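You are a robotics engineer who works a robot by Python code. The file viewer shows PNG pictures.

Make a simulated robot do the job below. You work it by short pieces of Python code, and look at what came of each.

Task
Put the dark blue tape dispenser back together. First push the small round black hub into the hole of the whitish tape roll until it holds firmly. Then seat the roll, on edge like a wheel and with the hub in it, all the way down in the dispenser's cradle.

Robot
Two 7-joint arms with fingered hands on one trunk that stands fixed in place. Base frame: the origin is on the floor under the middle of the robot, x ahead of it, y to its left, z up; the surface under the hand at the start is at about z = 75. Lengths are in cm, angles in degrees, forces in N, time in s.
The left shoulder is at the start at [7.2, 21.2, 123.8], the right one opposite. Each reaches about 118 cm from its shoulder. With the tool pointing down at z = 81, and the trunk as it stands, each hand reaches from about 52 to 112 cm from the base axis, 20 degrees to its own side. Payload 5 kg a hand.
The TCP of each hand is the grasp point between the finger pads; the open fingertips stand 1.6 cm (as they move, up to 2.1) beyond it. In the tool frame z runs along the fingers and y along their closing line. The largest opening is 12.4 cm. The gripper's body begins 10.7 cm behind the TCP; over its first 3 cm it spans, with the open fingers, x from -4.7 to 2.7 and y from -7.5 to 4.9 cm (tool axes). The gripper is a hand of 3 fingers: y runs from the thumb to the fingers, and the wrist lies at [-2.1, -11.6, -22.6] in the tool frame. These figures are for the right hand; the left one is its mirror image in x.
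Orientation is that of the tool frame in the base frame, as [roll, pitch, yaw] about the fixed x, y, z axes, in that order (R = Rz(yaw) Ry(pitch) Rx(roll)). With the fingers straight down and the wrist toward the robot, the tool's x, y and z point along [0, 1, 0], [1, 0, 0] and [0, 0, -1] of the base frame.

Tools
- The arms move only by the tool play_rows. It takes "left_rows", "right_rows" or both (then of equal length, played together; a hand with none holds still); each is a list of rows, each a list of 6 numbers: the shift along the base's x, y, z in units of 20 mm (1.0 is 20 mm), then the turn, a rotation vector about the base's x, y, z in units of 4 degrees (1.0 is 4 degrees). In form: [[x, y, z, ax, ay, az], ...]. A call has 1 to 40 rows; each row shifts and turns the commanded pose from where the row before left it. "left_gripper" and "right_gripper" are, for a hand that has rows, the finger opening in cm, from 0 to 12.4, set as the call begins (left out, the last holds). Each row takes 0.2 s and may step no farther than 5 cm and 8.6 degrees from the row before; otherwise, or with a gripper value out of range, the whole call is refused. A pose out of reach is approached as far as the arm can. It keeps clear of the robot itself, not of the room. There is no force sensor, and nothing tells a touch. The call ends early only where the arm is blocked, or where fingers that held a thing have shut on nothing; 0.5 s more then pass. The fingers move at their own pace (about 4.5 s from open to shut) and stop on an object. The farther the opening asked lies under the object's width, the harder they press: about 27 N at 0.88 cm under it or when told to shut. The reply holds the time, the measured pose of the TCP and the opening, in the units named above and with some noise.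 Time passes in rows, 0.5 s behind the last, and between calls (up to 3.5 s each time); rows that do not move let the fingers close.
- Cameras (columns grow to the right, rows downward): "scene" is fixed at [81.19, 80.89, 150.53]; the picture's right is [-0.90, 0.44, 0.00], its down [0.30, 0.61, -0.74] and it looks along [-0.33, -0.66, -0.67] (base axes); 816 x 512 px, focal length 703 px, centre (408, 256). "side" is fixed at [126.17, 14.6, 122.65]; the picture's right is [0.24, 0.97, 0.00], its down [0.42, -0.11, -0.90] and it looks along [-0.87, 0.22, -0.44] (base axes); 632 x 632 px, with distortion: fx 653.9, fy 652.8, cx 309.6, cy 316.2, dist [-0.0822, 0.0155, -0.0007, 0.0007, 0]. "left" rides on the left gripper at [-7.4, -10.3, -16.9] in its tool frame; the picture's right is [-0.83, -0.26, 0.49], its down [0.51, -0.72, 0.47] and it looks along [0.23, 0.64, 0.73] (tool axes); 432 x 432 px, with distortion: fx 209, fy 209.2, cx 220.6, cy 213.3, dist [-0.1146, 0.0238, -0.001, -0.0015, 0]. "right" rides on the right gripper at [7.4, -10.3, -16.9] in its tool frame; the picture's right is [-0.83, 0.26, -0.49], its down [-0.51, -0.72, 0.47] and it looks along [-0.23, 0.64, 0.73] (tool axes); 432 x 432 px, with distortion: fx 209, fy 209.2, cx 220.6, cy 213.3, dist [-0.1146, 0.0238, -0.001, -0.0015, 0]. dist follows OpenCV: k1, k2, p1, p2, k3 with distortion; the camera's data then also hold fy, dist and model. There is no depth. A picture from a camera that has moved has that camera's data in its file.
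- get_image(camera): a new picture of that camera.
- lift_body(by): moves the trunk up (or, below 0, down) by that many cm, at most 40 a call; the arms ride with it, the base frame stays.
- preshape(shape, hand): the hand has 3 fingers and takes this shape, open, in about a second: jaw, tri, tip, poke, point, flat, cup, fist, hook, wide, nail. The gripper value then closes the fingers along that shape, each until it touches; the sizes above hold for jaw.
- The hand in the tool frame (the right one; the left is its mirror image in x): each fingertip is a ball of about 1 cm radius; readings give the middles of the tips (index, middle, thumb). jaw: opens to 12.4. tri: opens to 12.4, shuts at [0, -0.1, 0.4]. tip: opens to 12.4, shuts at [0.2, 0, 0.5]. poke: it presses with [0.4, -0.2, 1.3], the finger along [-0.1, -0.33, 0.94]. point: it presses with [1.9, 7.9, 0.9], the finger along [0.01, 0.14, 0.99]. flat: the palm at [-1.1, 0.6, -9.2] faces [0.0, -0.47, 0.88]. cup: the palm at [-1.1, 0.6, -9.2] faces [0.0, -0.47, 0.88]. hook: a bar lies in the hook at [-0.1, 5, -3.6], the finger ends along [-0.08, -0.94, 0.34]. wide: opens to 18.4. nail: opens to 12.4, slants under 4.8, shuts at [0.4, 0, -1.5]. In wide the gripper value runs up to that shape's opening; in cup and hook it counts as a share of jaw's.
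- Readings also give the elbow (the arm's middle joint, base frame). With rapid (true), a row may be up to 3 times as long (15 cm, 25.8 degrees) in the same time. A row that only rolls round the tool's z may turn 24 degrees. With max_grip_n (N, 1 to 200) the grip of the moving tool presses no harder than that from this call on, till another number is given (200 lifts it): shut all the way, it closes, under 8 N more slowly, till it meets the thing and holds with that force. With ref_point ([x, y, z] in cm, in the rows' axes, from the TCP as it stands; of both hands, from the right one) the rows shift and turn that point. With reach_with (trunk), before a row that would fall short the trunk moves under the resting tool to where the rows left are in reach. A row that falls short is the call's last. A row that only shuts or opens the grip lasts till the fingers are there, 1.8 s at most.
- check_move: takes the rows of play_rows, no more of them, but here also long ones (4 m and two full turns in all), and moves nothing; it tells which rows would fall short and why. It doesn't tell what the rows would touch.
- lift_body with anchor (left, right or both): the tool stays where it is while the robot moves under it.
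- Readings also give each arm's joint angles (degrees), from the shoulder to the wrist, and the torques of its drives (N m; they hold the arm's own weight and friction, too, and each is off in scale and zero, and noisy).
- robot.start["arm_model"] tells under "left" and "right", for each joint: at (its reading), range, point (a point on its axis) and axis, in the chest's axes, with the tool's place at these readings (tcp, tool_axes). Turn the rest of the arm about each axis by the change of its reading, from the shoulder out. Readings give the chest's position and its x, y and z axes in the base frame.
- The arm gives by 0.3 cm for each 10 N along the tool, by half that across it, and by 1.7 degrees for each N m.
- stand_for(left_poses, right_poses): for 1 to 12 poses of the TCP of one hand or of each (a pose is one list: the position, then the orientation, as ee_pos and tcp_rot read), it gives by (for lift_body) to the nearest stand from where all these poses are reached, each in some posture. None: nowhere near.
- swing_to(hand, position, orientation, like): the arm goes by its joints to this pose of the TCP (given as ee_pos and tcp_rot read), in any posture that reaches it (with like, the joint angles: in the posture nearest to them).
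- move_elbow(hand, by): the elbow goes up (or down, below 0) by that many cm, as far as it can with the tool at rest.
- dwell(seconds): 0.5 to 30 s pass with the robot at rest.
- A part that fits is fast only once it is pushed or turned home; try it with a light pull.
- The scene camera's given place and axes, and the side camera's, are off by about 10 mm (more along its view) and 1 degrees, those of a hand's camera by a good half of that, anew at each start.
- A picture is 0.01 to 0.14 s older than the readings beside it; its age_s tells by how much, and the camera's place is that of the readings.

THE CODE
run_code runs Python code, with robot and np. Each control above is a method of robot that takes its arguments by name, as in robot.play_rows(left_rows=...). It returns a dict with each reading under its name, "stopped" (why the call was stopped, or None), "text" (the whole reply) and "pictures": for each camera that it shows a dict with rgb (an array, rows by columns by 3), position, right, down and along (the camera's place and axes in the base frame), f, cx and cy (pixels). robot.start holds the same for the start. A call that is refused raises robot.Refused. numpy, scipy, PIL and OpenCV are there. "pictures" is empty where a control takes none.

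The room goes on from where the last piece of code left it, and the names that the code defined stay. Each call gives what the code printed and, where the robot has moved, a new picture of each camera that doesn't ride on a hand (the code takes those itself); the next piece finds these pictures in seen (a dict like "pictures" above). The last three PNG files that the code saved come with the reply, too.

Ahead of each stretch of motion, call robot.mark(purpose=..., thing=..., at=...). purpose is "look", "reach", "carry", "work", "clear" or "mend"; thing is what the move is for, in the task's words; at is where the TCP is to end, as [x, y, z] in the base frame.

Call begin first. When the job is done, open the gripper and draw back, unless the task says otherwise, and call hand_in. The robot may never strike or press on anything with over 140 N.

Request:
begin()

```text
The code runs in /workdir/runs/start0.
t: 0.0
left_ee_pos: [56.52, 61.0, 102.19]
left_tcp_rot: [-180.0, 0.1, 90.0]
left_gripper_width: 12.37
left_shape: jaw
left_fingertips: [[-0.91, 7.06, 0.29], [1.62, 7.02, 0.49], [-0.07, -7.18, 0.27]]
left_joint angles: [21.0, 59.2, 34.6, 113.5, 64.8, -87.6, 4.4]
left_joint torques: [20.87, 55.03, 16.98, 6.27, -0.57, 1.74, 0.14]
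left_elbow: [7.76, 63.25, 101.15]
right_ee_pos: [68.62, 5.58, 97.94]
right_tcp_rot: [-180.0, 0.0, 89.9]
right_gripper_width: 12.36
right_shape: jaw
right_fingertips: [[0.87, 7.14, 0.48], [-1.58, 7.25, 0.46], [0.02, -7.17, 0.19]]
right_joint angles: [67.5, 4.9, -37.5, 114.8, 6.4, -114.2, 40.0]
right_joint torques: [37.28, -7.36, 7.87, 11.23, -0.54, 1.14, 0.0]
right_elbow: [40.12, -22.97, 89.05]
trunk travel left (down, up): [-43.3, 13.1]
chest position: [5.48, 0.03, 124.81]
chest axes: [[0.889, -0.0002, -0.4579], [0.0002, 1.0, 0.0], [0.4579, -0.0001, 0.889]]
at 0 s; pictures: scene, side
```

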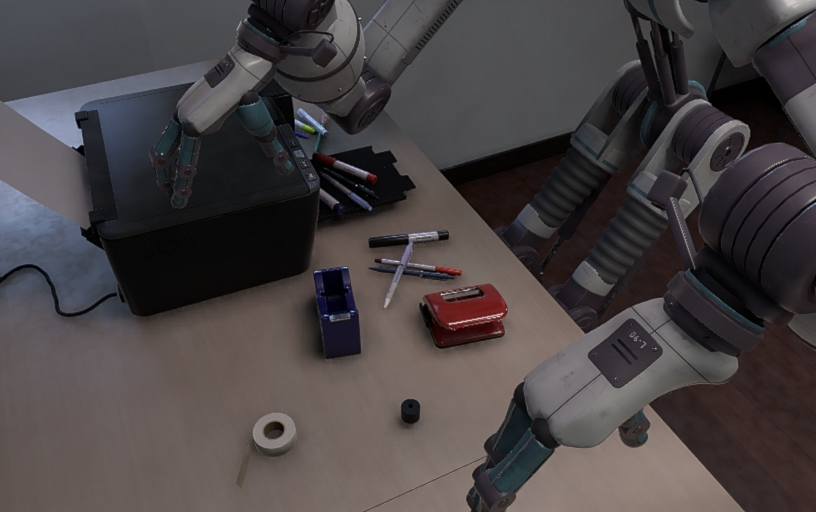

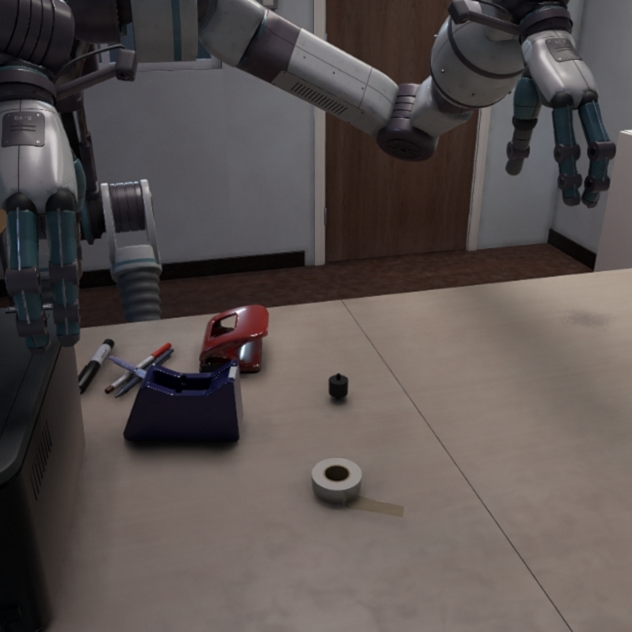

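```python
import cv2, json
from PIL import Image
s=robot.start
print(s.keys())
print(s['arm_model'])
for k,p in s['pictures'].items():
    print(k,{a:(b if a!='rgb' else b.shape) for a,b in p.items()})
def crop(p,x0,y0,x1,y1,sc,name,gamma=1.0):
    im=p['rgb'][y0:y1,x0:x1]
    im=(255*(im/255.)**gamma).astype(np.uint8)
    im=cv2.resize(im,None,fx=sc,fy=sc,interpolation=cv2.INTER_CUBIC)
    Image.fromarray(im).save(name)
crop(s['pictures']['scene'],220,250,460,500,4,'a.png',0.7)
crop(s['pictures']['side'],110,330,420,530,4,'b.png',0.7)
L=robot.get_image(camera='left');R=robot.get_image(camera='right')
print(L.keys())
Image.fromarray(cv2.resize(np.hstack([L['pictures']['left']['rgb'],R['pictures']['right']['rgb']]),None,fx=2,fy=2,interpolation=cv2.INTER_CUBIC)).save('c.png')
```

```text
dict_keys(['stopped', 'text', 't', 'left_ee_pos', 'left_tcp_rot', 'left_gripper_width', 'left_shape', 'left_fingertips', 'left_joint angles', 'left_joint torques', 'left_elbow', 'right_ee_pos', 'right_tcp_rot', 'right_gripper_width', 'right_shape', 'right_fingertips', 'right_joint angles', 'right_joint torques', 'right_elbow', 'trunk travel left (down, up)', 'chest position', 'chest axes', 'pictures', 'arm_model'])
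{'left': {'at': [21.0, 59.16, 34.58, 113.53, 64.79, -87.57, 4.37], 'range': [[-66.0, 170.0], [-23.0, 147.0], [-147.0, 147.0], [2.0, 144.0], [-164.0, 164.0], [-115.0, 115.0], [-172.0, 172.0]], 'point': [[2.0, 12.79, 0.0], [2.0, 21.17, 0.0], [4.64, 33.5, -6.87], [12.92, 63.29, -20.2], [21.04, 65.46, -8.29], [35.19, 63.18, 18.1], [40.14, 63.18, 15.71]], 'axis': [[0.0, -1.0, 0.0], [0.9336, 0.0, 0.3583], [-0.1837, -0.8586, 0.4786], [0.7832, -0.4221, -0.4566], [-0.4712, 0.0761, -0.8787], [-0.0334, -0.9971, -0.0684], [-0.9006, 0.0004, 0.4347]], 'slides': [False, False, False, False, False, False, False], 'tcp': [55.8, 61.03, 3.35], 'tool_axes': [[0.0003, 1.0, -0.0002], [0.8892, -0.0002, 0.4576], [0.4576, -0.0003, -0.8892]]}, 'right': {'at': [67.47, 4.91, -37.49, 114.8, 6.4, -114.24, 40.01], 'range': [[-66.0, 170.0], [-23.0, 147.0], [-147.0, 147.0], [2.0, 144.0], [-164.0, 164.0], [-115.0, 115.0], [-172.0, 172.0]], 'point': [[2.0, -12.8, 0.0], [2.0, -21.17, 0.0], [15.21, -22.4, -5.48], [47.29, -23.09, -15.7], [49.88, -14.17, -4.46], [47.88, 3.44, 19.78], [52.84, 3.44, 17.39]], 'axis': [[0.0, -1.0, 0.0], [-0.3831, 0.0, -0.9237], [0.9203, -0.0855, -0.3817], [0.1705, -0.7905, 0.5882], [-0.0665, 0.5863, 0.8073], [0.279, -0.7659, 0.5792], [0.9008, -0.0002, -0.4342]], 'slides': [False, False, False, False, False, False, False], 'tcp': [68.51, 5.57, 5.04], 'tool_axes': [[0.0002, 1.0, 0.0], [0.8889, -0.0001, 0.4582], [0.4582, -0.0001, -0.8889]]}}
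scene {'position': array([ 81.19,  80.89, 150.53]), 'right': array([-0.897 ,  0.4419,  0.    ]), 'down': array([ 0.2981,  0.6051, -0.7382]), 'along': array([-0.3263, -0.6622, -0.6746]), 'f': 703.4, 'cx': 408.0, 'cy': 256.0, 'age_s': 0.06, 'rgb': (512, 816, 3)}
right {'position': array([ 58.28,  13.02, 114.83]), 'right': array([ 0.2606, -0.8302,  0.4929]), 'down': array([-0.7218, -0.5066, -0.4715]), 'along': array([ 0.6412, -0.2329, -0.7312]), 'f': 209.0, 'cx': 220.6, 'cy': 213.3, 'fy': 209.2, 'dist': array([-0.1146,  0.0238, -0.001 , -0.0015,  0.    ]), 'model': 'radial', 'age_s': 0.028, 'rgb': (432, 432, 3)}
left {'position': array([ 46.16,  53.7 , 119.09]), 'right': array([-0.262 , -0.8307, -0.4912]), 'down': array([-0.7214,  0.5067, -0.4721]), 'along': array([ 0.641 ,  0.2306, -0.7321]), 'f': 209.0, 'cx': 220.6, 'cy': 213.3, 'fy': 209.2, 'dist': array([-0.1146,  0.0238, -0.001 , -0.0015,  0.    ]), 'model': 'radial', 'age_s': 0.026, 'rgb': (432, 432, 3)}
side {'position': array([126.17,  14.6 , 122.65]), 'right': array([0.2419, 0.9703, 0.    ]), 'down': array([ 0.4236, -0.1056, -0.8997]), 'along': array([-0.873 ,  0.2177, -0.4365]), 'f': 653.9, 'cx': 309.6, 'cy': 316.2, 'fy': 652.8, 'dist': array([-0.0822,  0.0155, -0.0007,  0.0007,  0.    ]), 'model': 'radial', 'age_s': 0.041, 'rgb': (632, 632, 3)}
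dict_keys(['stopped', 'text', 'taken', 'pictures'])
at 0 s; pictures: a.png, b.png, c.png
```

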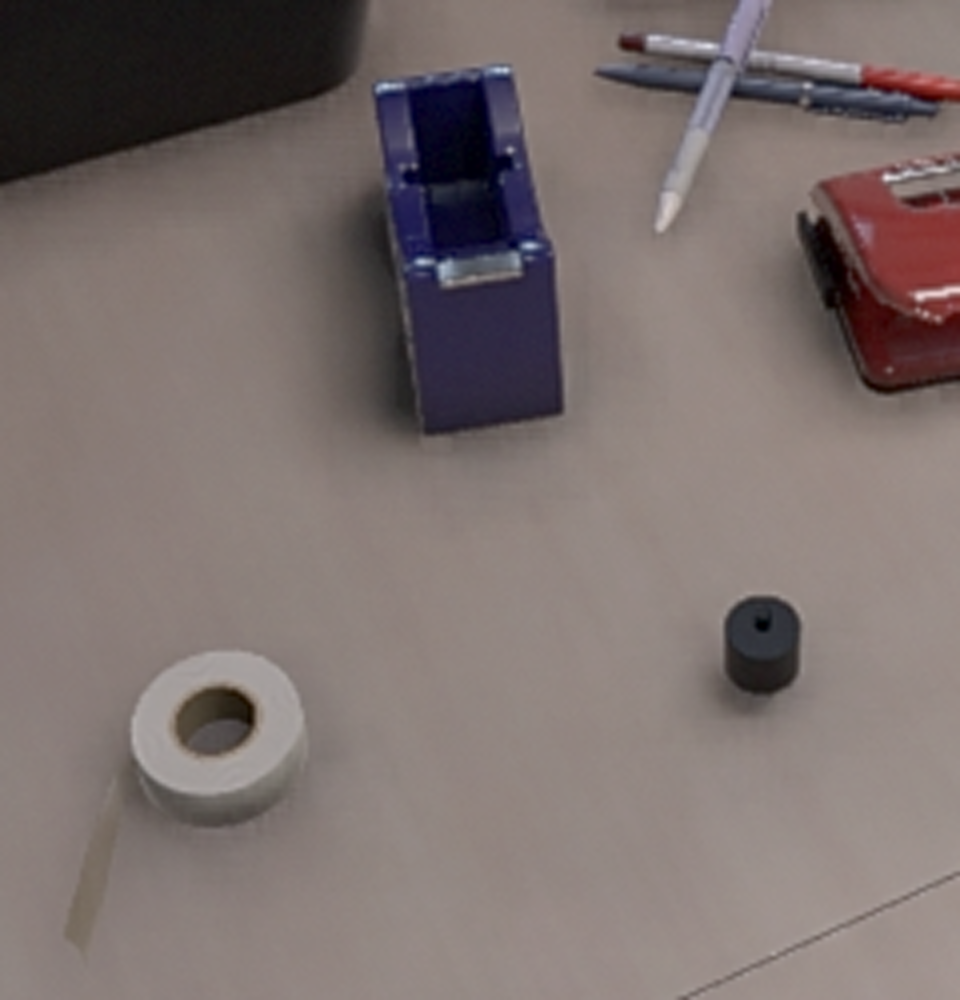

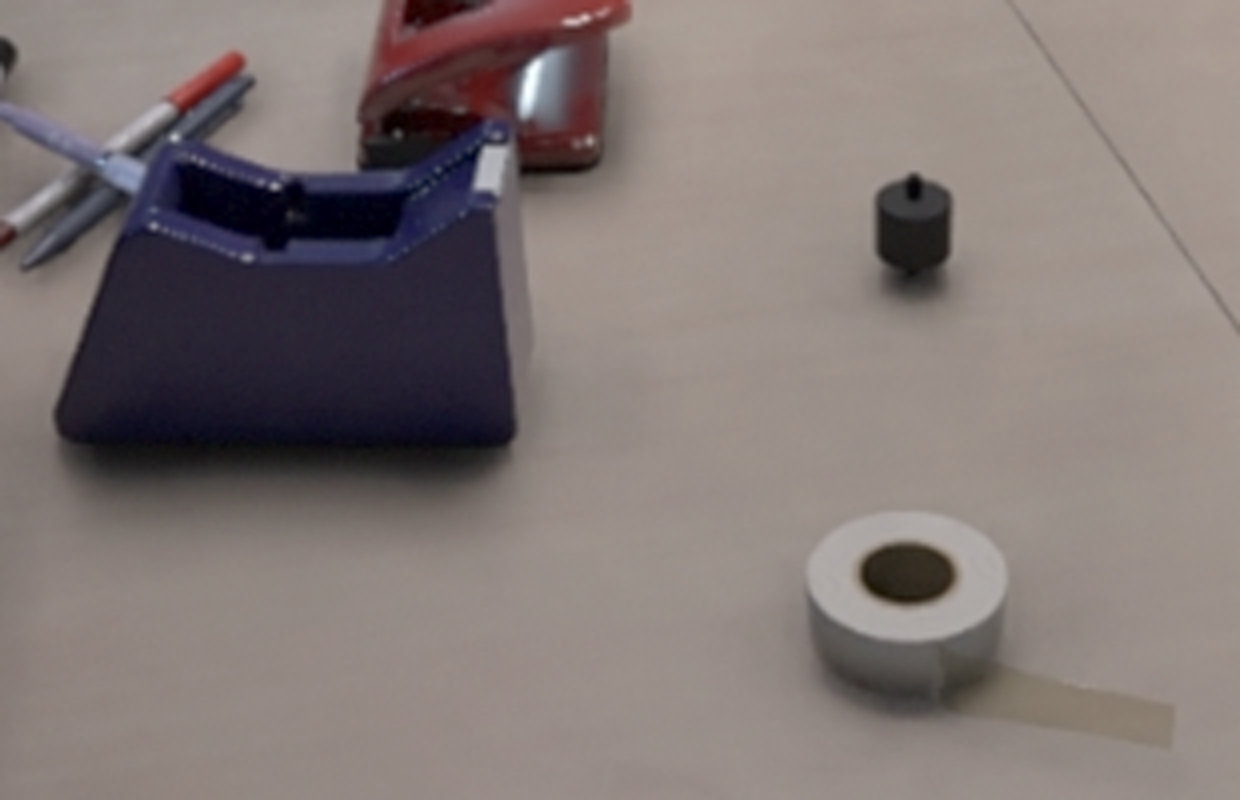

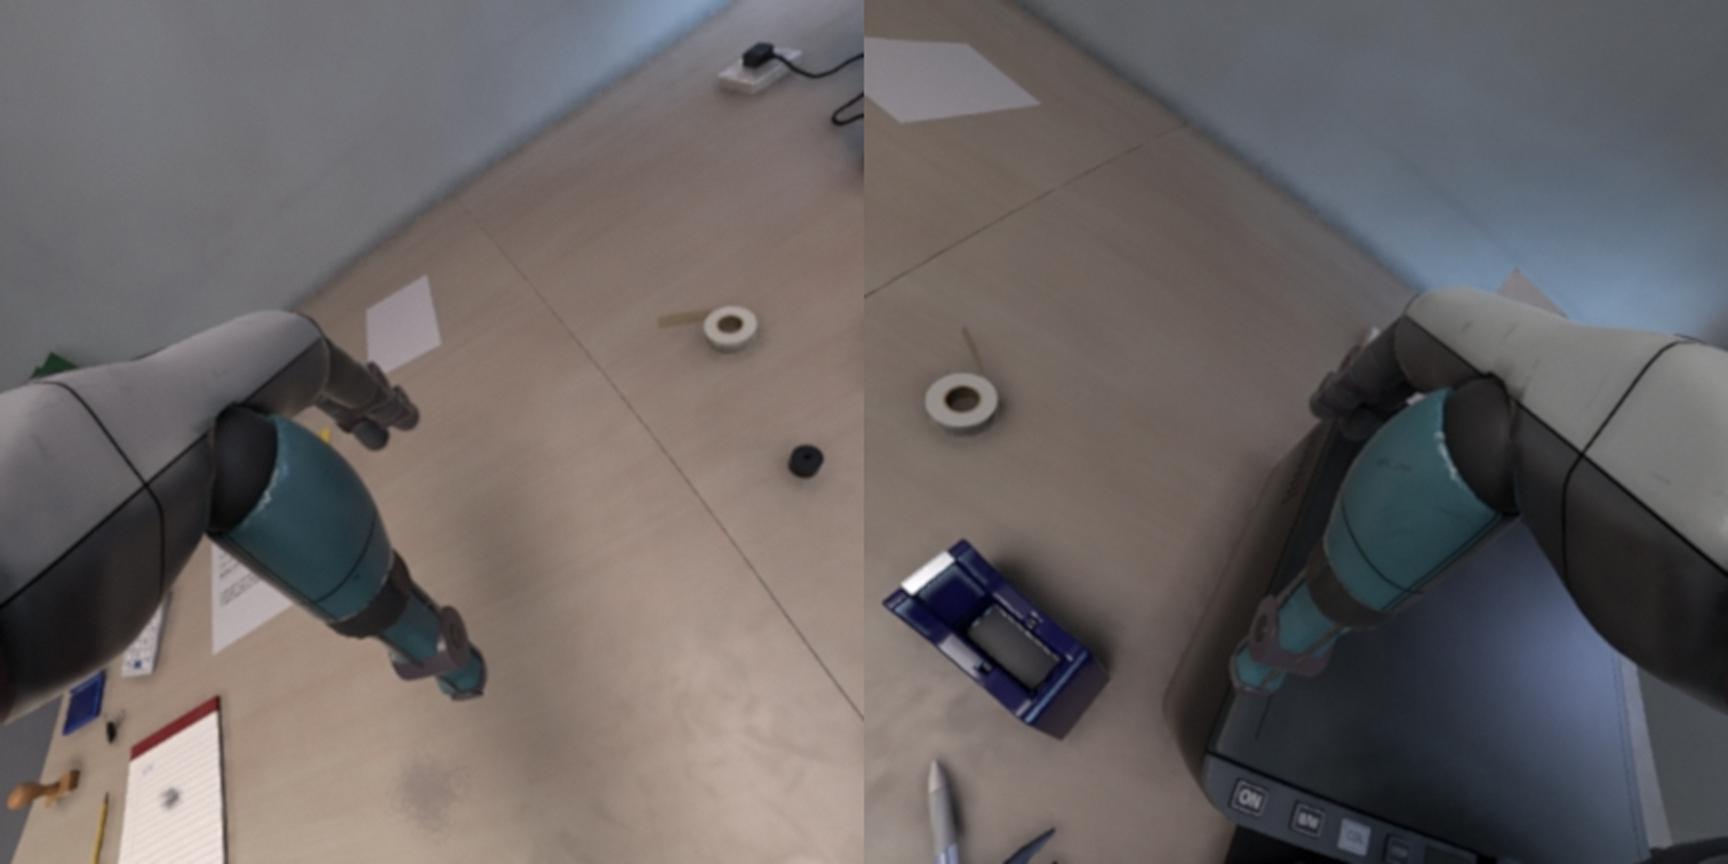

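```python
from scipy.spatial.transform import Rotation as Rot
from scipy.optimize import least_squares
def grab(cam,n=6):
    ps=[robot.get_image(camera=cam)['pictures'][cam] for _ in range(n)]
    p=dict(ps[-1]); p['rgb']=np.mean([q['rgb'].astype(float) for q in ps],0)
    for k in ['position','right','down','along']:
        p[k]=np.mean([q[k] for q in ps],0)
    return p
def KD(p):
    return np.array([[p['f'],0,p['cx']],[0,p.get('fy',p['f']),p['cy']],[0,0,1.]]), np.array(p.get('dist',np.zeros(5)),float)
def Rc(p):
    M=np.array([p['right'],p['down'],p['along']]);u,_,v=np.linalg.svd(M);return u@v
def ray(p,u,v):
    K,D=KD(p); x=cv2.undistortPointsIter(np.array([[[u,v]]],float),K,D,None,None,(3,50,1e-9))[0,0]
    d=Rc(p).T@np.array([x[0],x[1],1.]); return np.array(p['position'],float),d/np.linalg.norm(d)
def proj(p,X):
    X=np.atleast_2d(X).astype(float);K,D=KD(p)
    Y=(X-p['position'])@Rc(p).T
    return cv2.projectPoints(Y,np.zeros(3),np.zeros(3),K,D)[0][:,0]
def onz(p,u,v,z):
    o,d=ray(p,u,v);return o+d*(z-o[2])/d[2]
def tri(obs):
    A=np.zeros((3,3));b=np.zeros(3);rs=[ray(*o) for o in obs]
    for o,d in rs:
        M=np.eye(3)-np.outer(d,d);A+=M;b+=M@o
    X=np.linalg.solve(A,b)
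    return X,[round(float(np.linalg.norm(np.cross(X-o,d))),2) for o,d in rs]
def cr(p,x0,y0,x1,y1,sc,gamma=0.7,grid=10):
    im=p['rgb'][y0:y1,x0:x1].astype(np.float32)
    im=cv2.resize(im,None,fx=sc,fy=sc,interpolation=cv2.INTER_CUBIC)
    im=np.ascontiguousarray((255*(np.clip(im,0,255)/255.)**gamma).astype(np.uint8))
    if grid:
        for x in range(-(-x0//grid)*grid,x1,grid):
            X=int((x-x0+.5)*sc);cv2.line(im,(X,0),(X,8),(255,255,0),1);cv2.putText(im,str(x),(X-12,20),0,0.38,(255,255,0),1)
        for y in range(-(-y0//grid)*grid,y1,grid):
            Y=int((y-y0+.5)*sc);cv2.line(im,(0,Y),(8,Y),(255,255,0),1);cv2.putText(im,str(y),(10,Y+4),0,0.38,(255,255,0),1)
    return im
def sv(im,n): Image.fromarray(im).save(n)
np.set_printoptions(precision=2,suppress=True,linewidth=150)
P0={c:grab(c,10) for c in ['scene','side','left','right']}
f4=lambda x0,y0,u,v:(x0+(u+.5)/4-.5,y0+(v+.5)/4-.5)
print('roll top',tri([(P0['scene'],*f4(220,250,216,720)),(P0['side'],*f4(110,330,907,573)),(P0['left'],730/2,324/2),(P0['right'],(962-864)/2,399/2)]))
print('roll top hands',tri([(P0['left'],730/2,324/2),(P0['right'],(962-864)/2,399/2)]))
print('hub top',tri([(P0['scene'],*f4(220,250,763,627)),(P0['side'],*f4(110,330,914,198)),(P0['left'],807/2,457/2)]))
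sv(np.hstack([cr(P0['scene'],385,385,435,435,14,.5),cr(P0['side'],313,363,363,413,14,.5)]),'a.png')
sv(np.hstack([cr(P0['scene'],300,260,380,365,9,.5),cr(P0['right'],5,265,130,370,9,.5)]),'b.png')
sv(cr(P0['side'],115,350,255,455,9,.5),'c.png')
```

```text
roll top (array([73.8 , 30.73, 77.4 ]), [0.83, 0.23, 0.77, 0.27])
roll top hands (array([73.92, 31.16, 76.56]), [0.06, 0.06])
hub top (array([57.56, 35.62, 78.54]), [0.93, 0.35, 0.95])
at 0 s; pictures: a.png, b.png, c.png
```

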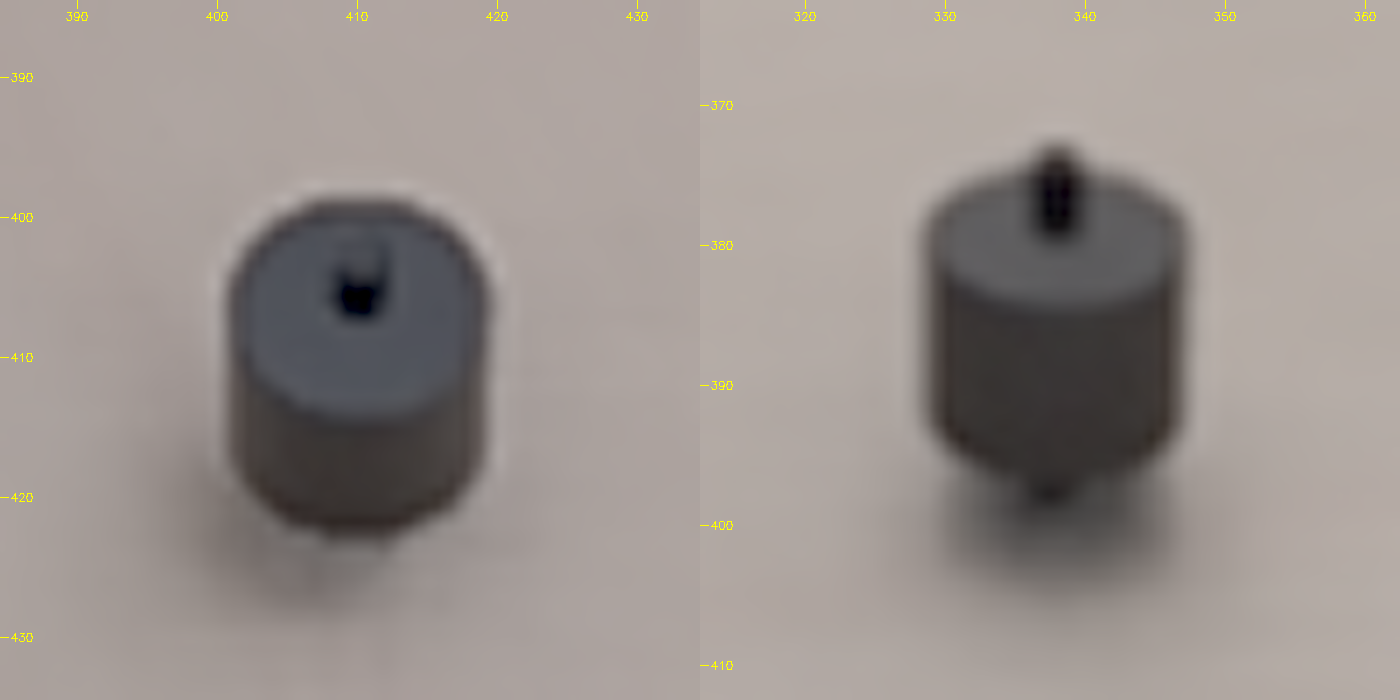

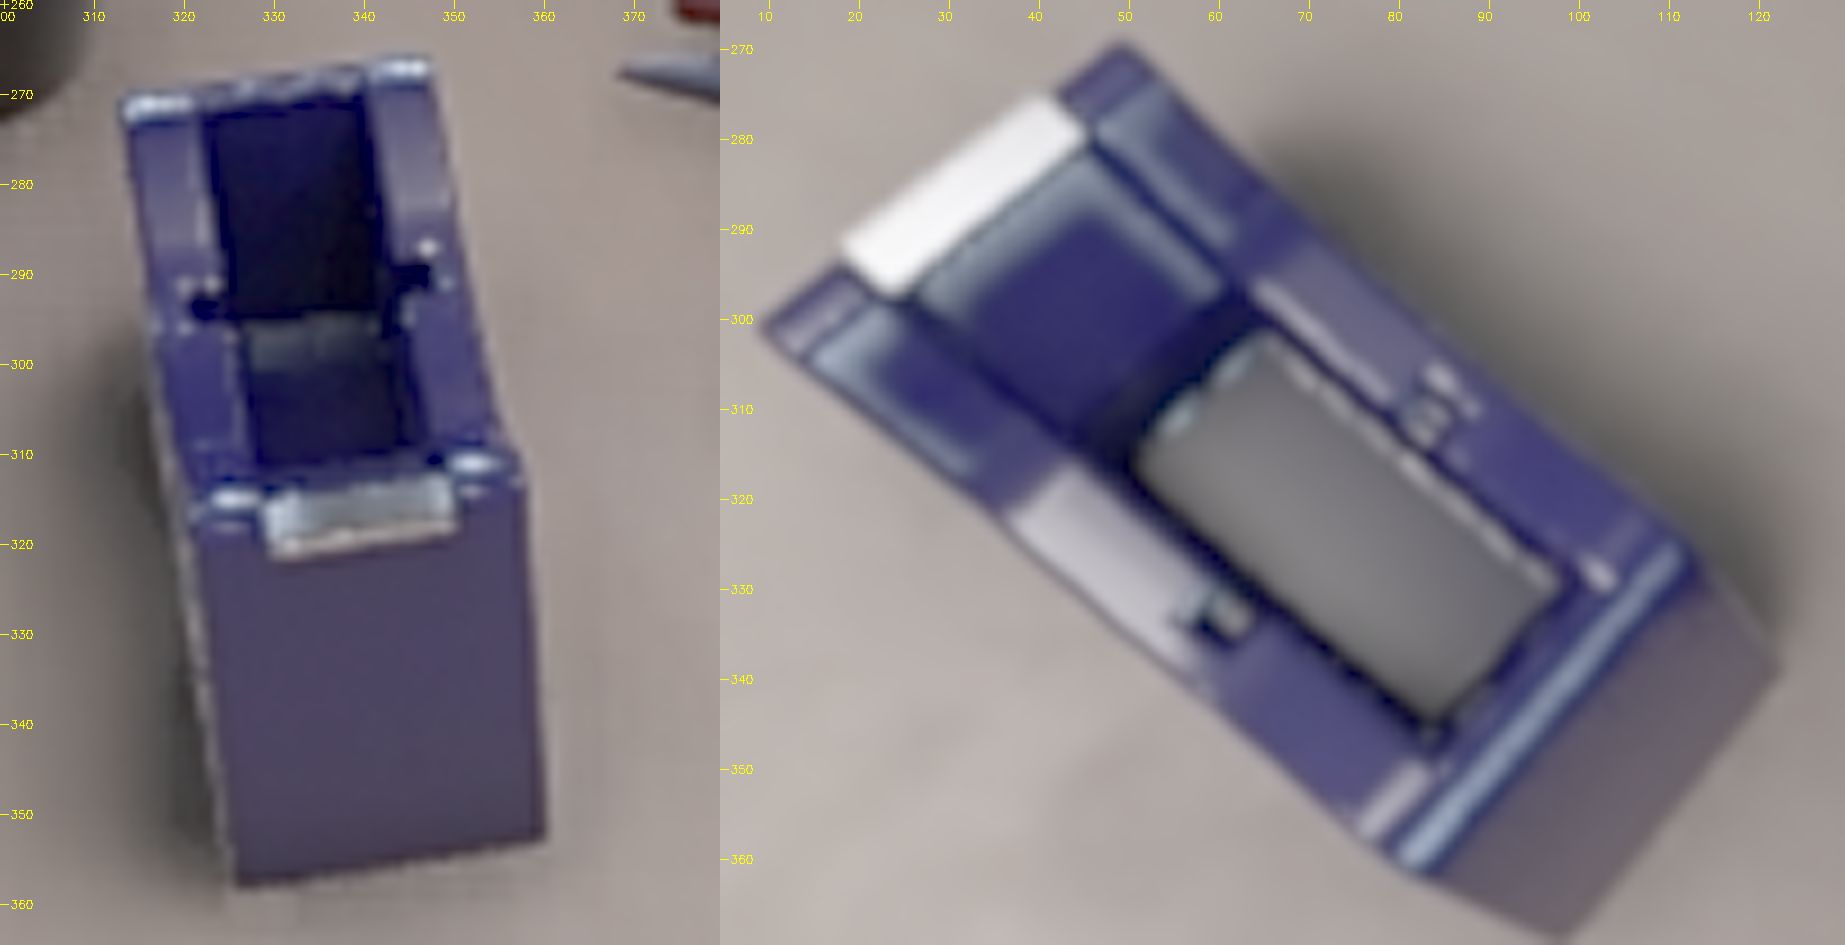

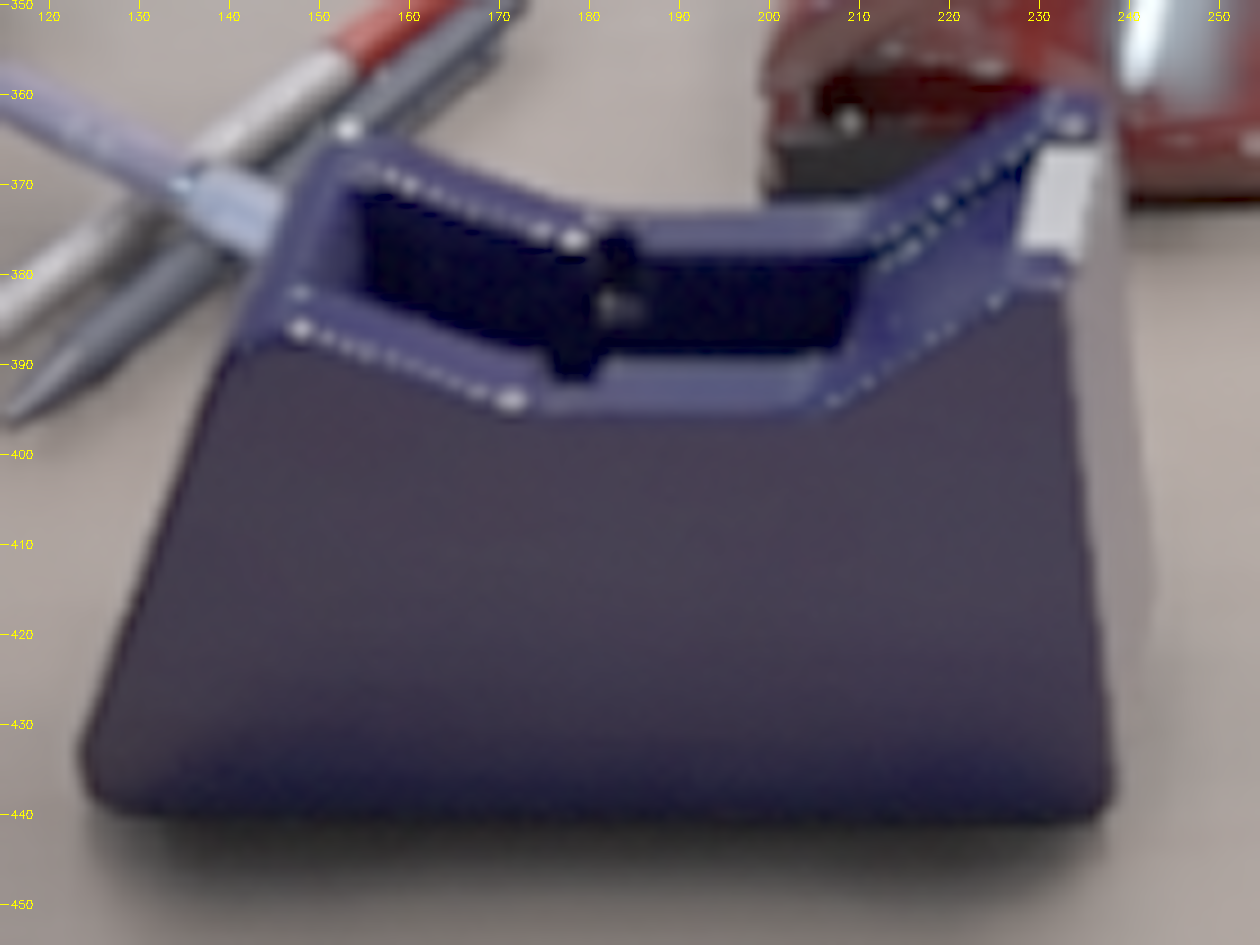

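```python
sv(np.hstack([cr(P0['scene'],228,402,308,492,9,.8),cr(P0['side'],300,440,410,530,9,.8)]),'a.png')
sv(np.hstack([cr(P0['left'],320,140,420,250,8,.7),cr(P0['right'],10,150,90,260,8,.7)]),'b.png')
sv(np.hstack([cr(P0['scene'],135,70,305,220,5,.5,20),cr(P0['side'],490,70,632,220,5,.5,20)]),'c.png')
```

```text
at 0 s; pictures: a.png, b.png, c.png
```

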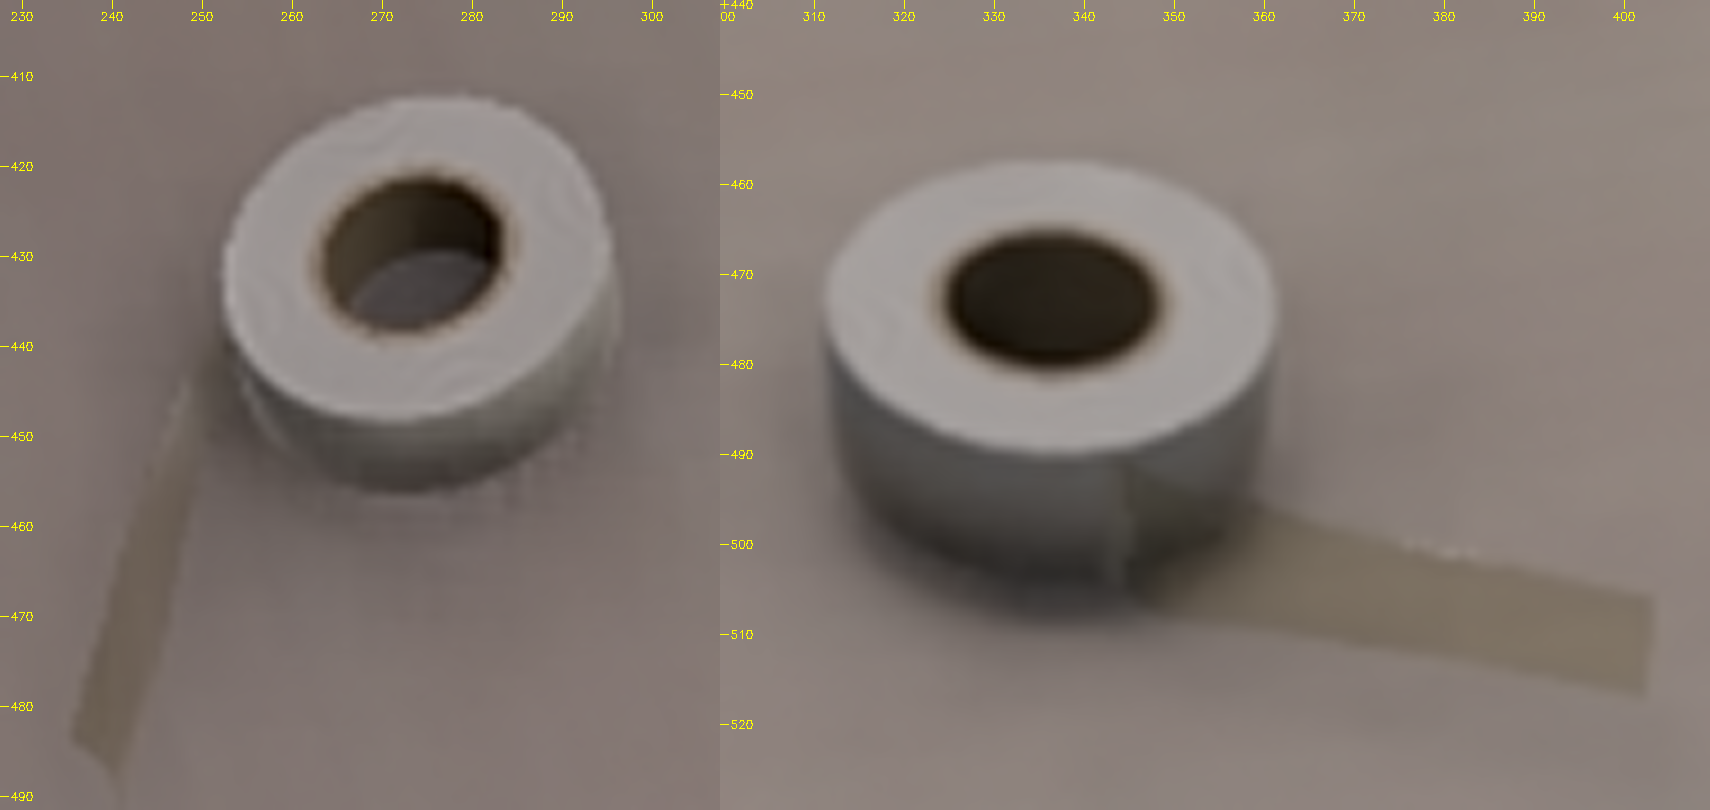

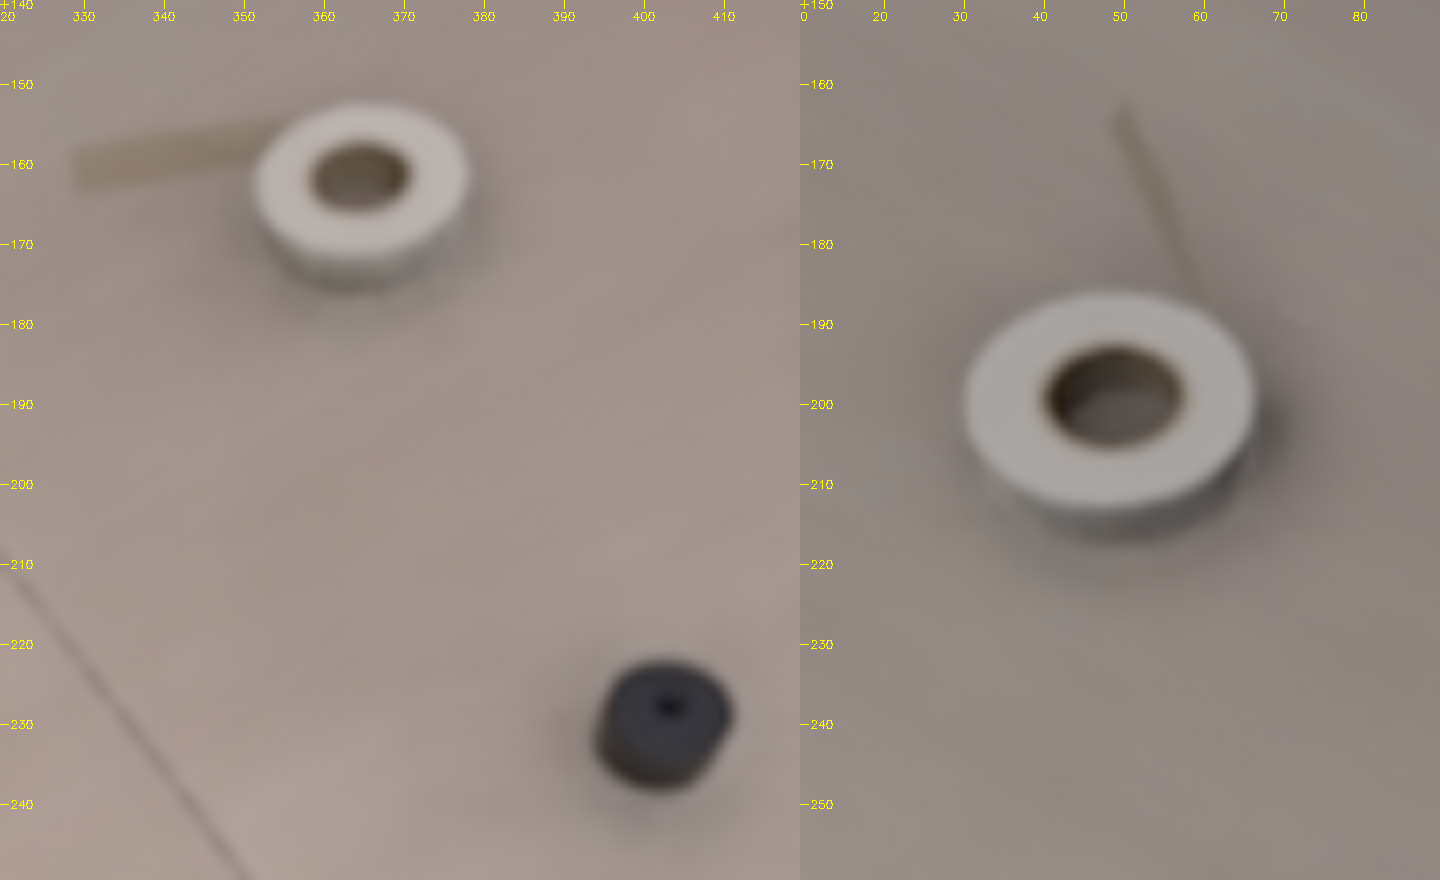

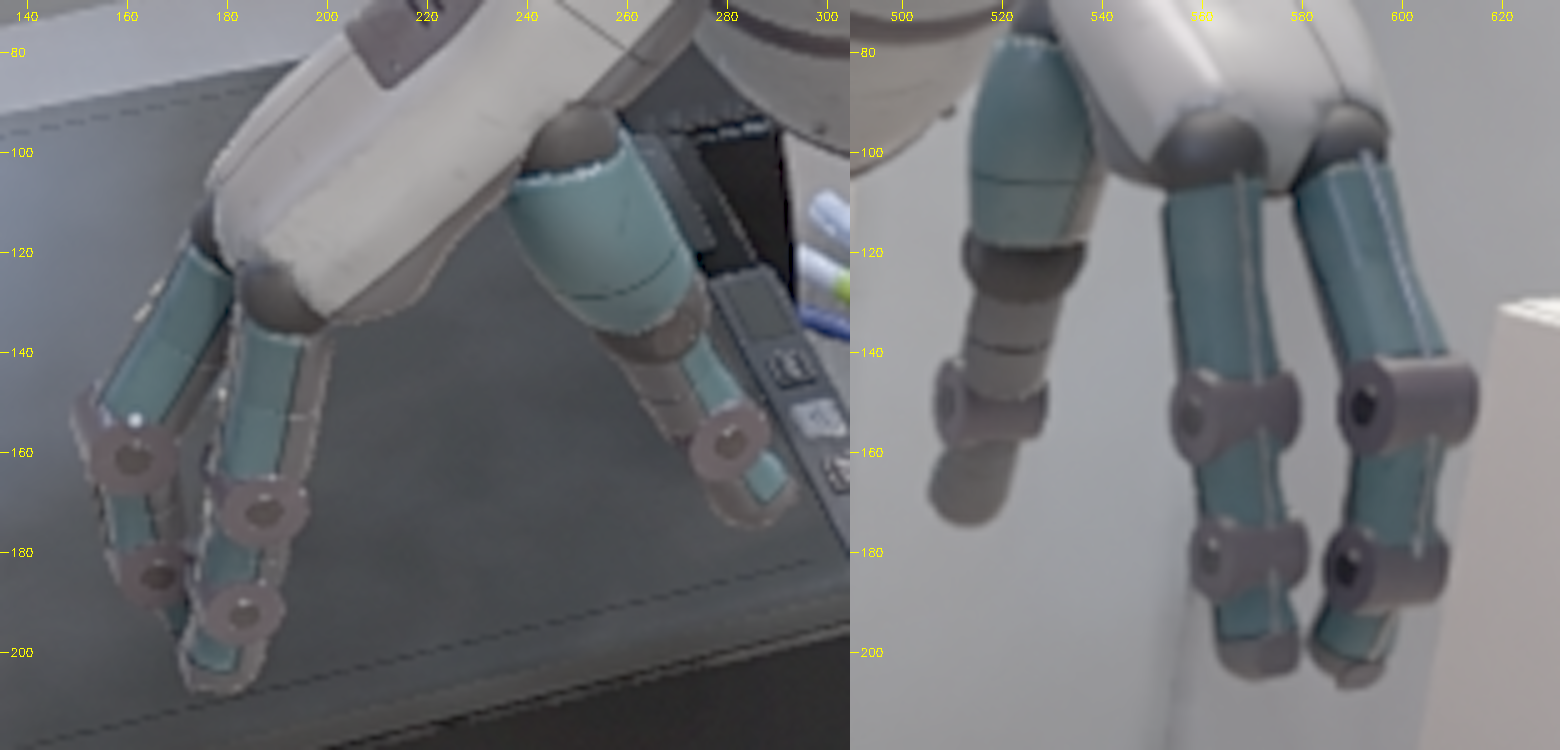

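```python
sv(np.hstack([cr(P0['scene'],355,220,475,320,7,.7),cr(P0['side'],70,320,190,420,7,.7)]),'a.png')
sv(np.hstack([cr(P0['side'],0,240,100,360,6,.45),cr(P0['scene'],600,392,680,512,6,.45),cr(P0['right'],0,312,120,432,6,.7)]),'b.png')
sv(np.hstack([cr(P0['left'],130,160,270,360,5,.6),cr(P0['right'],160,150,300,350,5,.5)]),'c.png')
for i in range(3):
    q=robot.get_image(camera='left');print(q['text'],q['pictures']['left']['position'],q['pictures']['left']['along']*100)
```

```text
taken [ 46.16  53.7  119.09] [ 64.1   23.06 -73.21]
taken [ 46.16  53.7  119.09] [ 64.1   23.06 -73.21]
taken [ 46.16  53.7  119.09] [ 64.1   23.06 -73.21]
at 0 s; pictures: a.png, b.png, c.png
```

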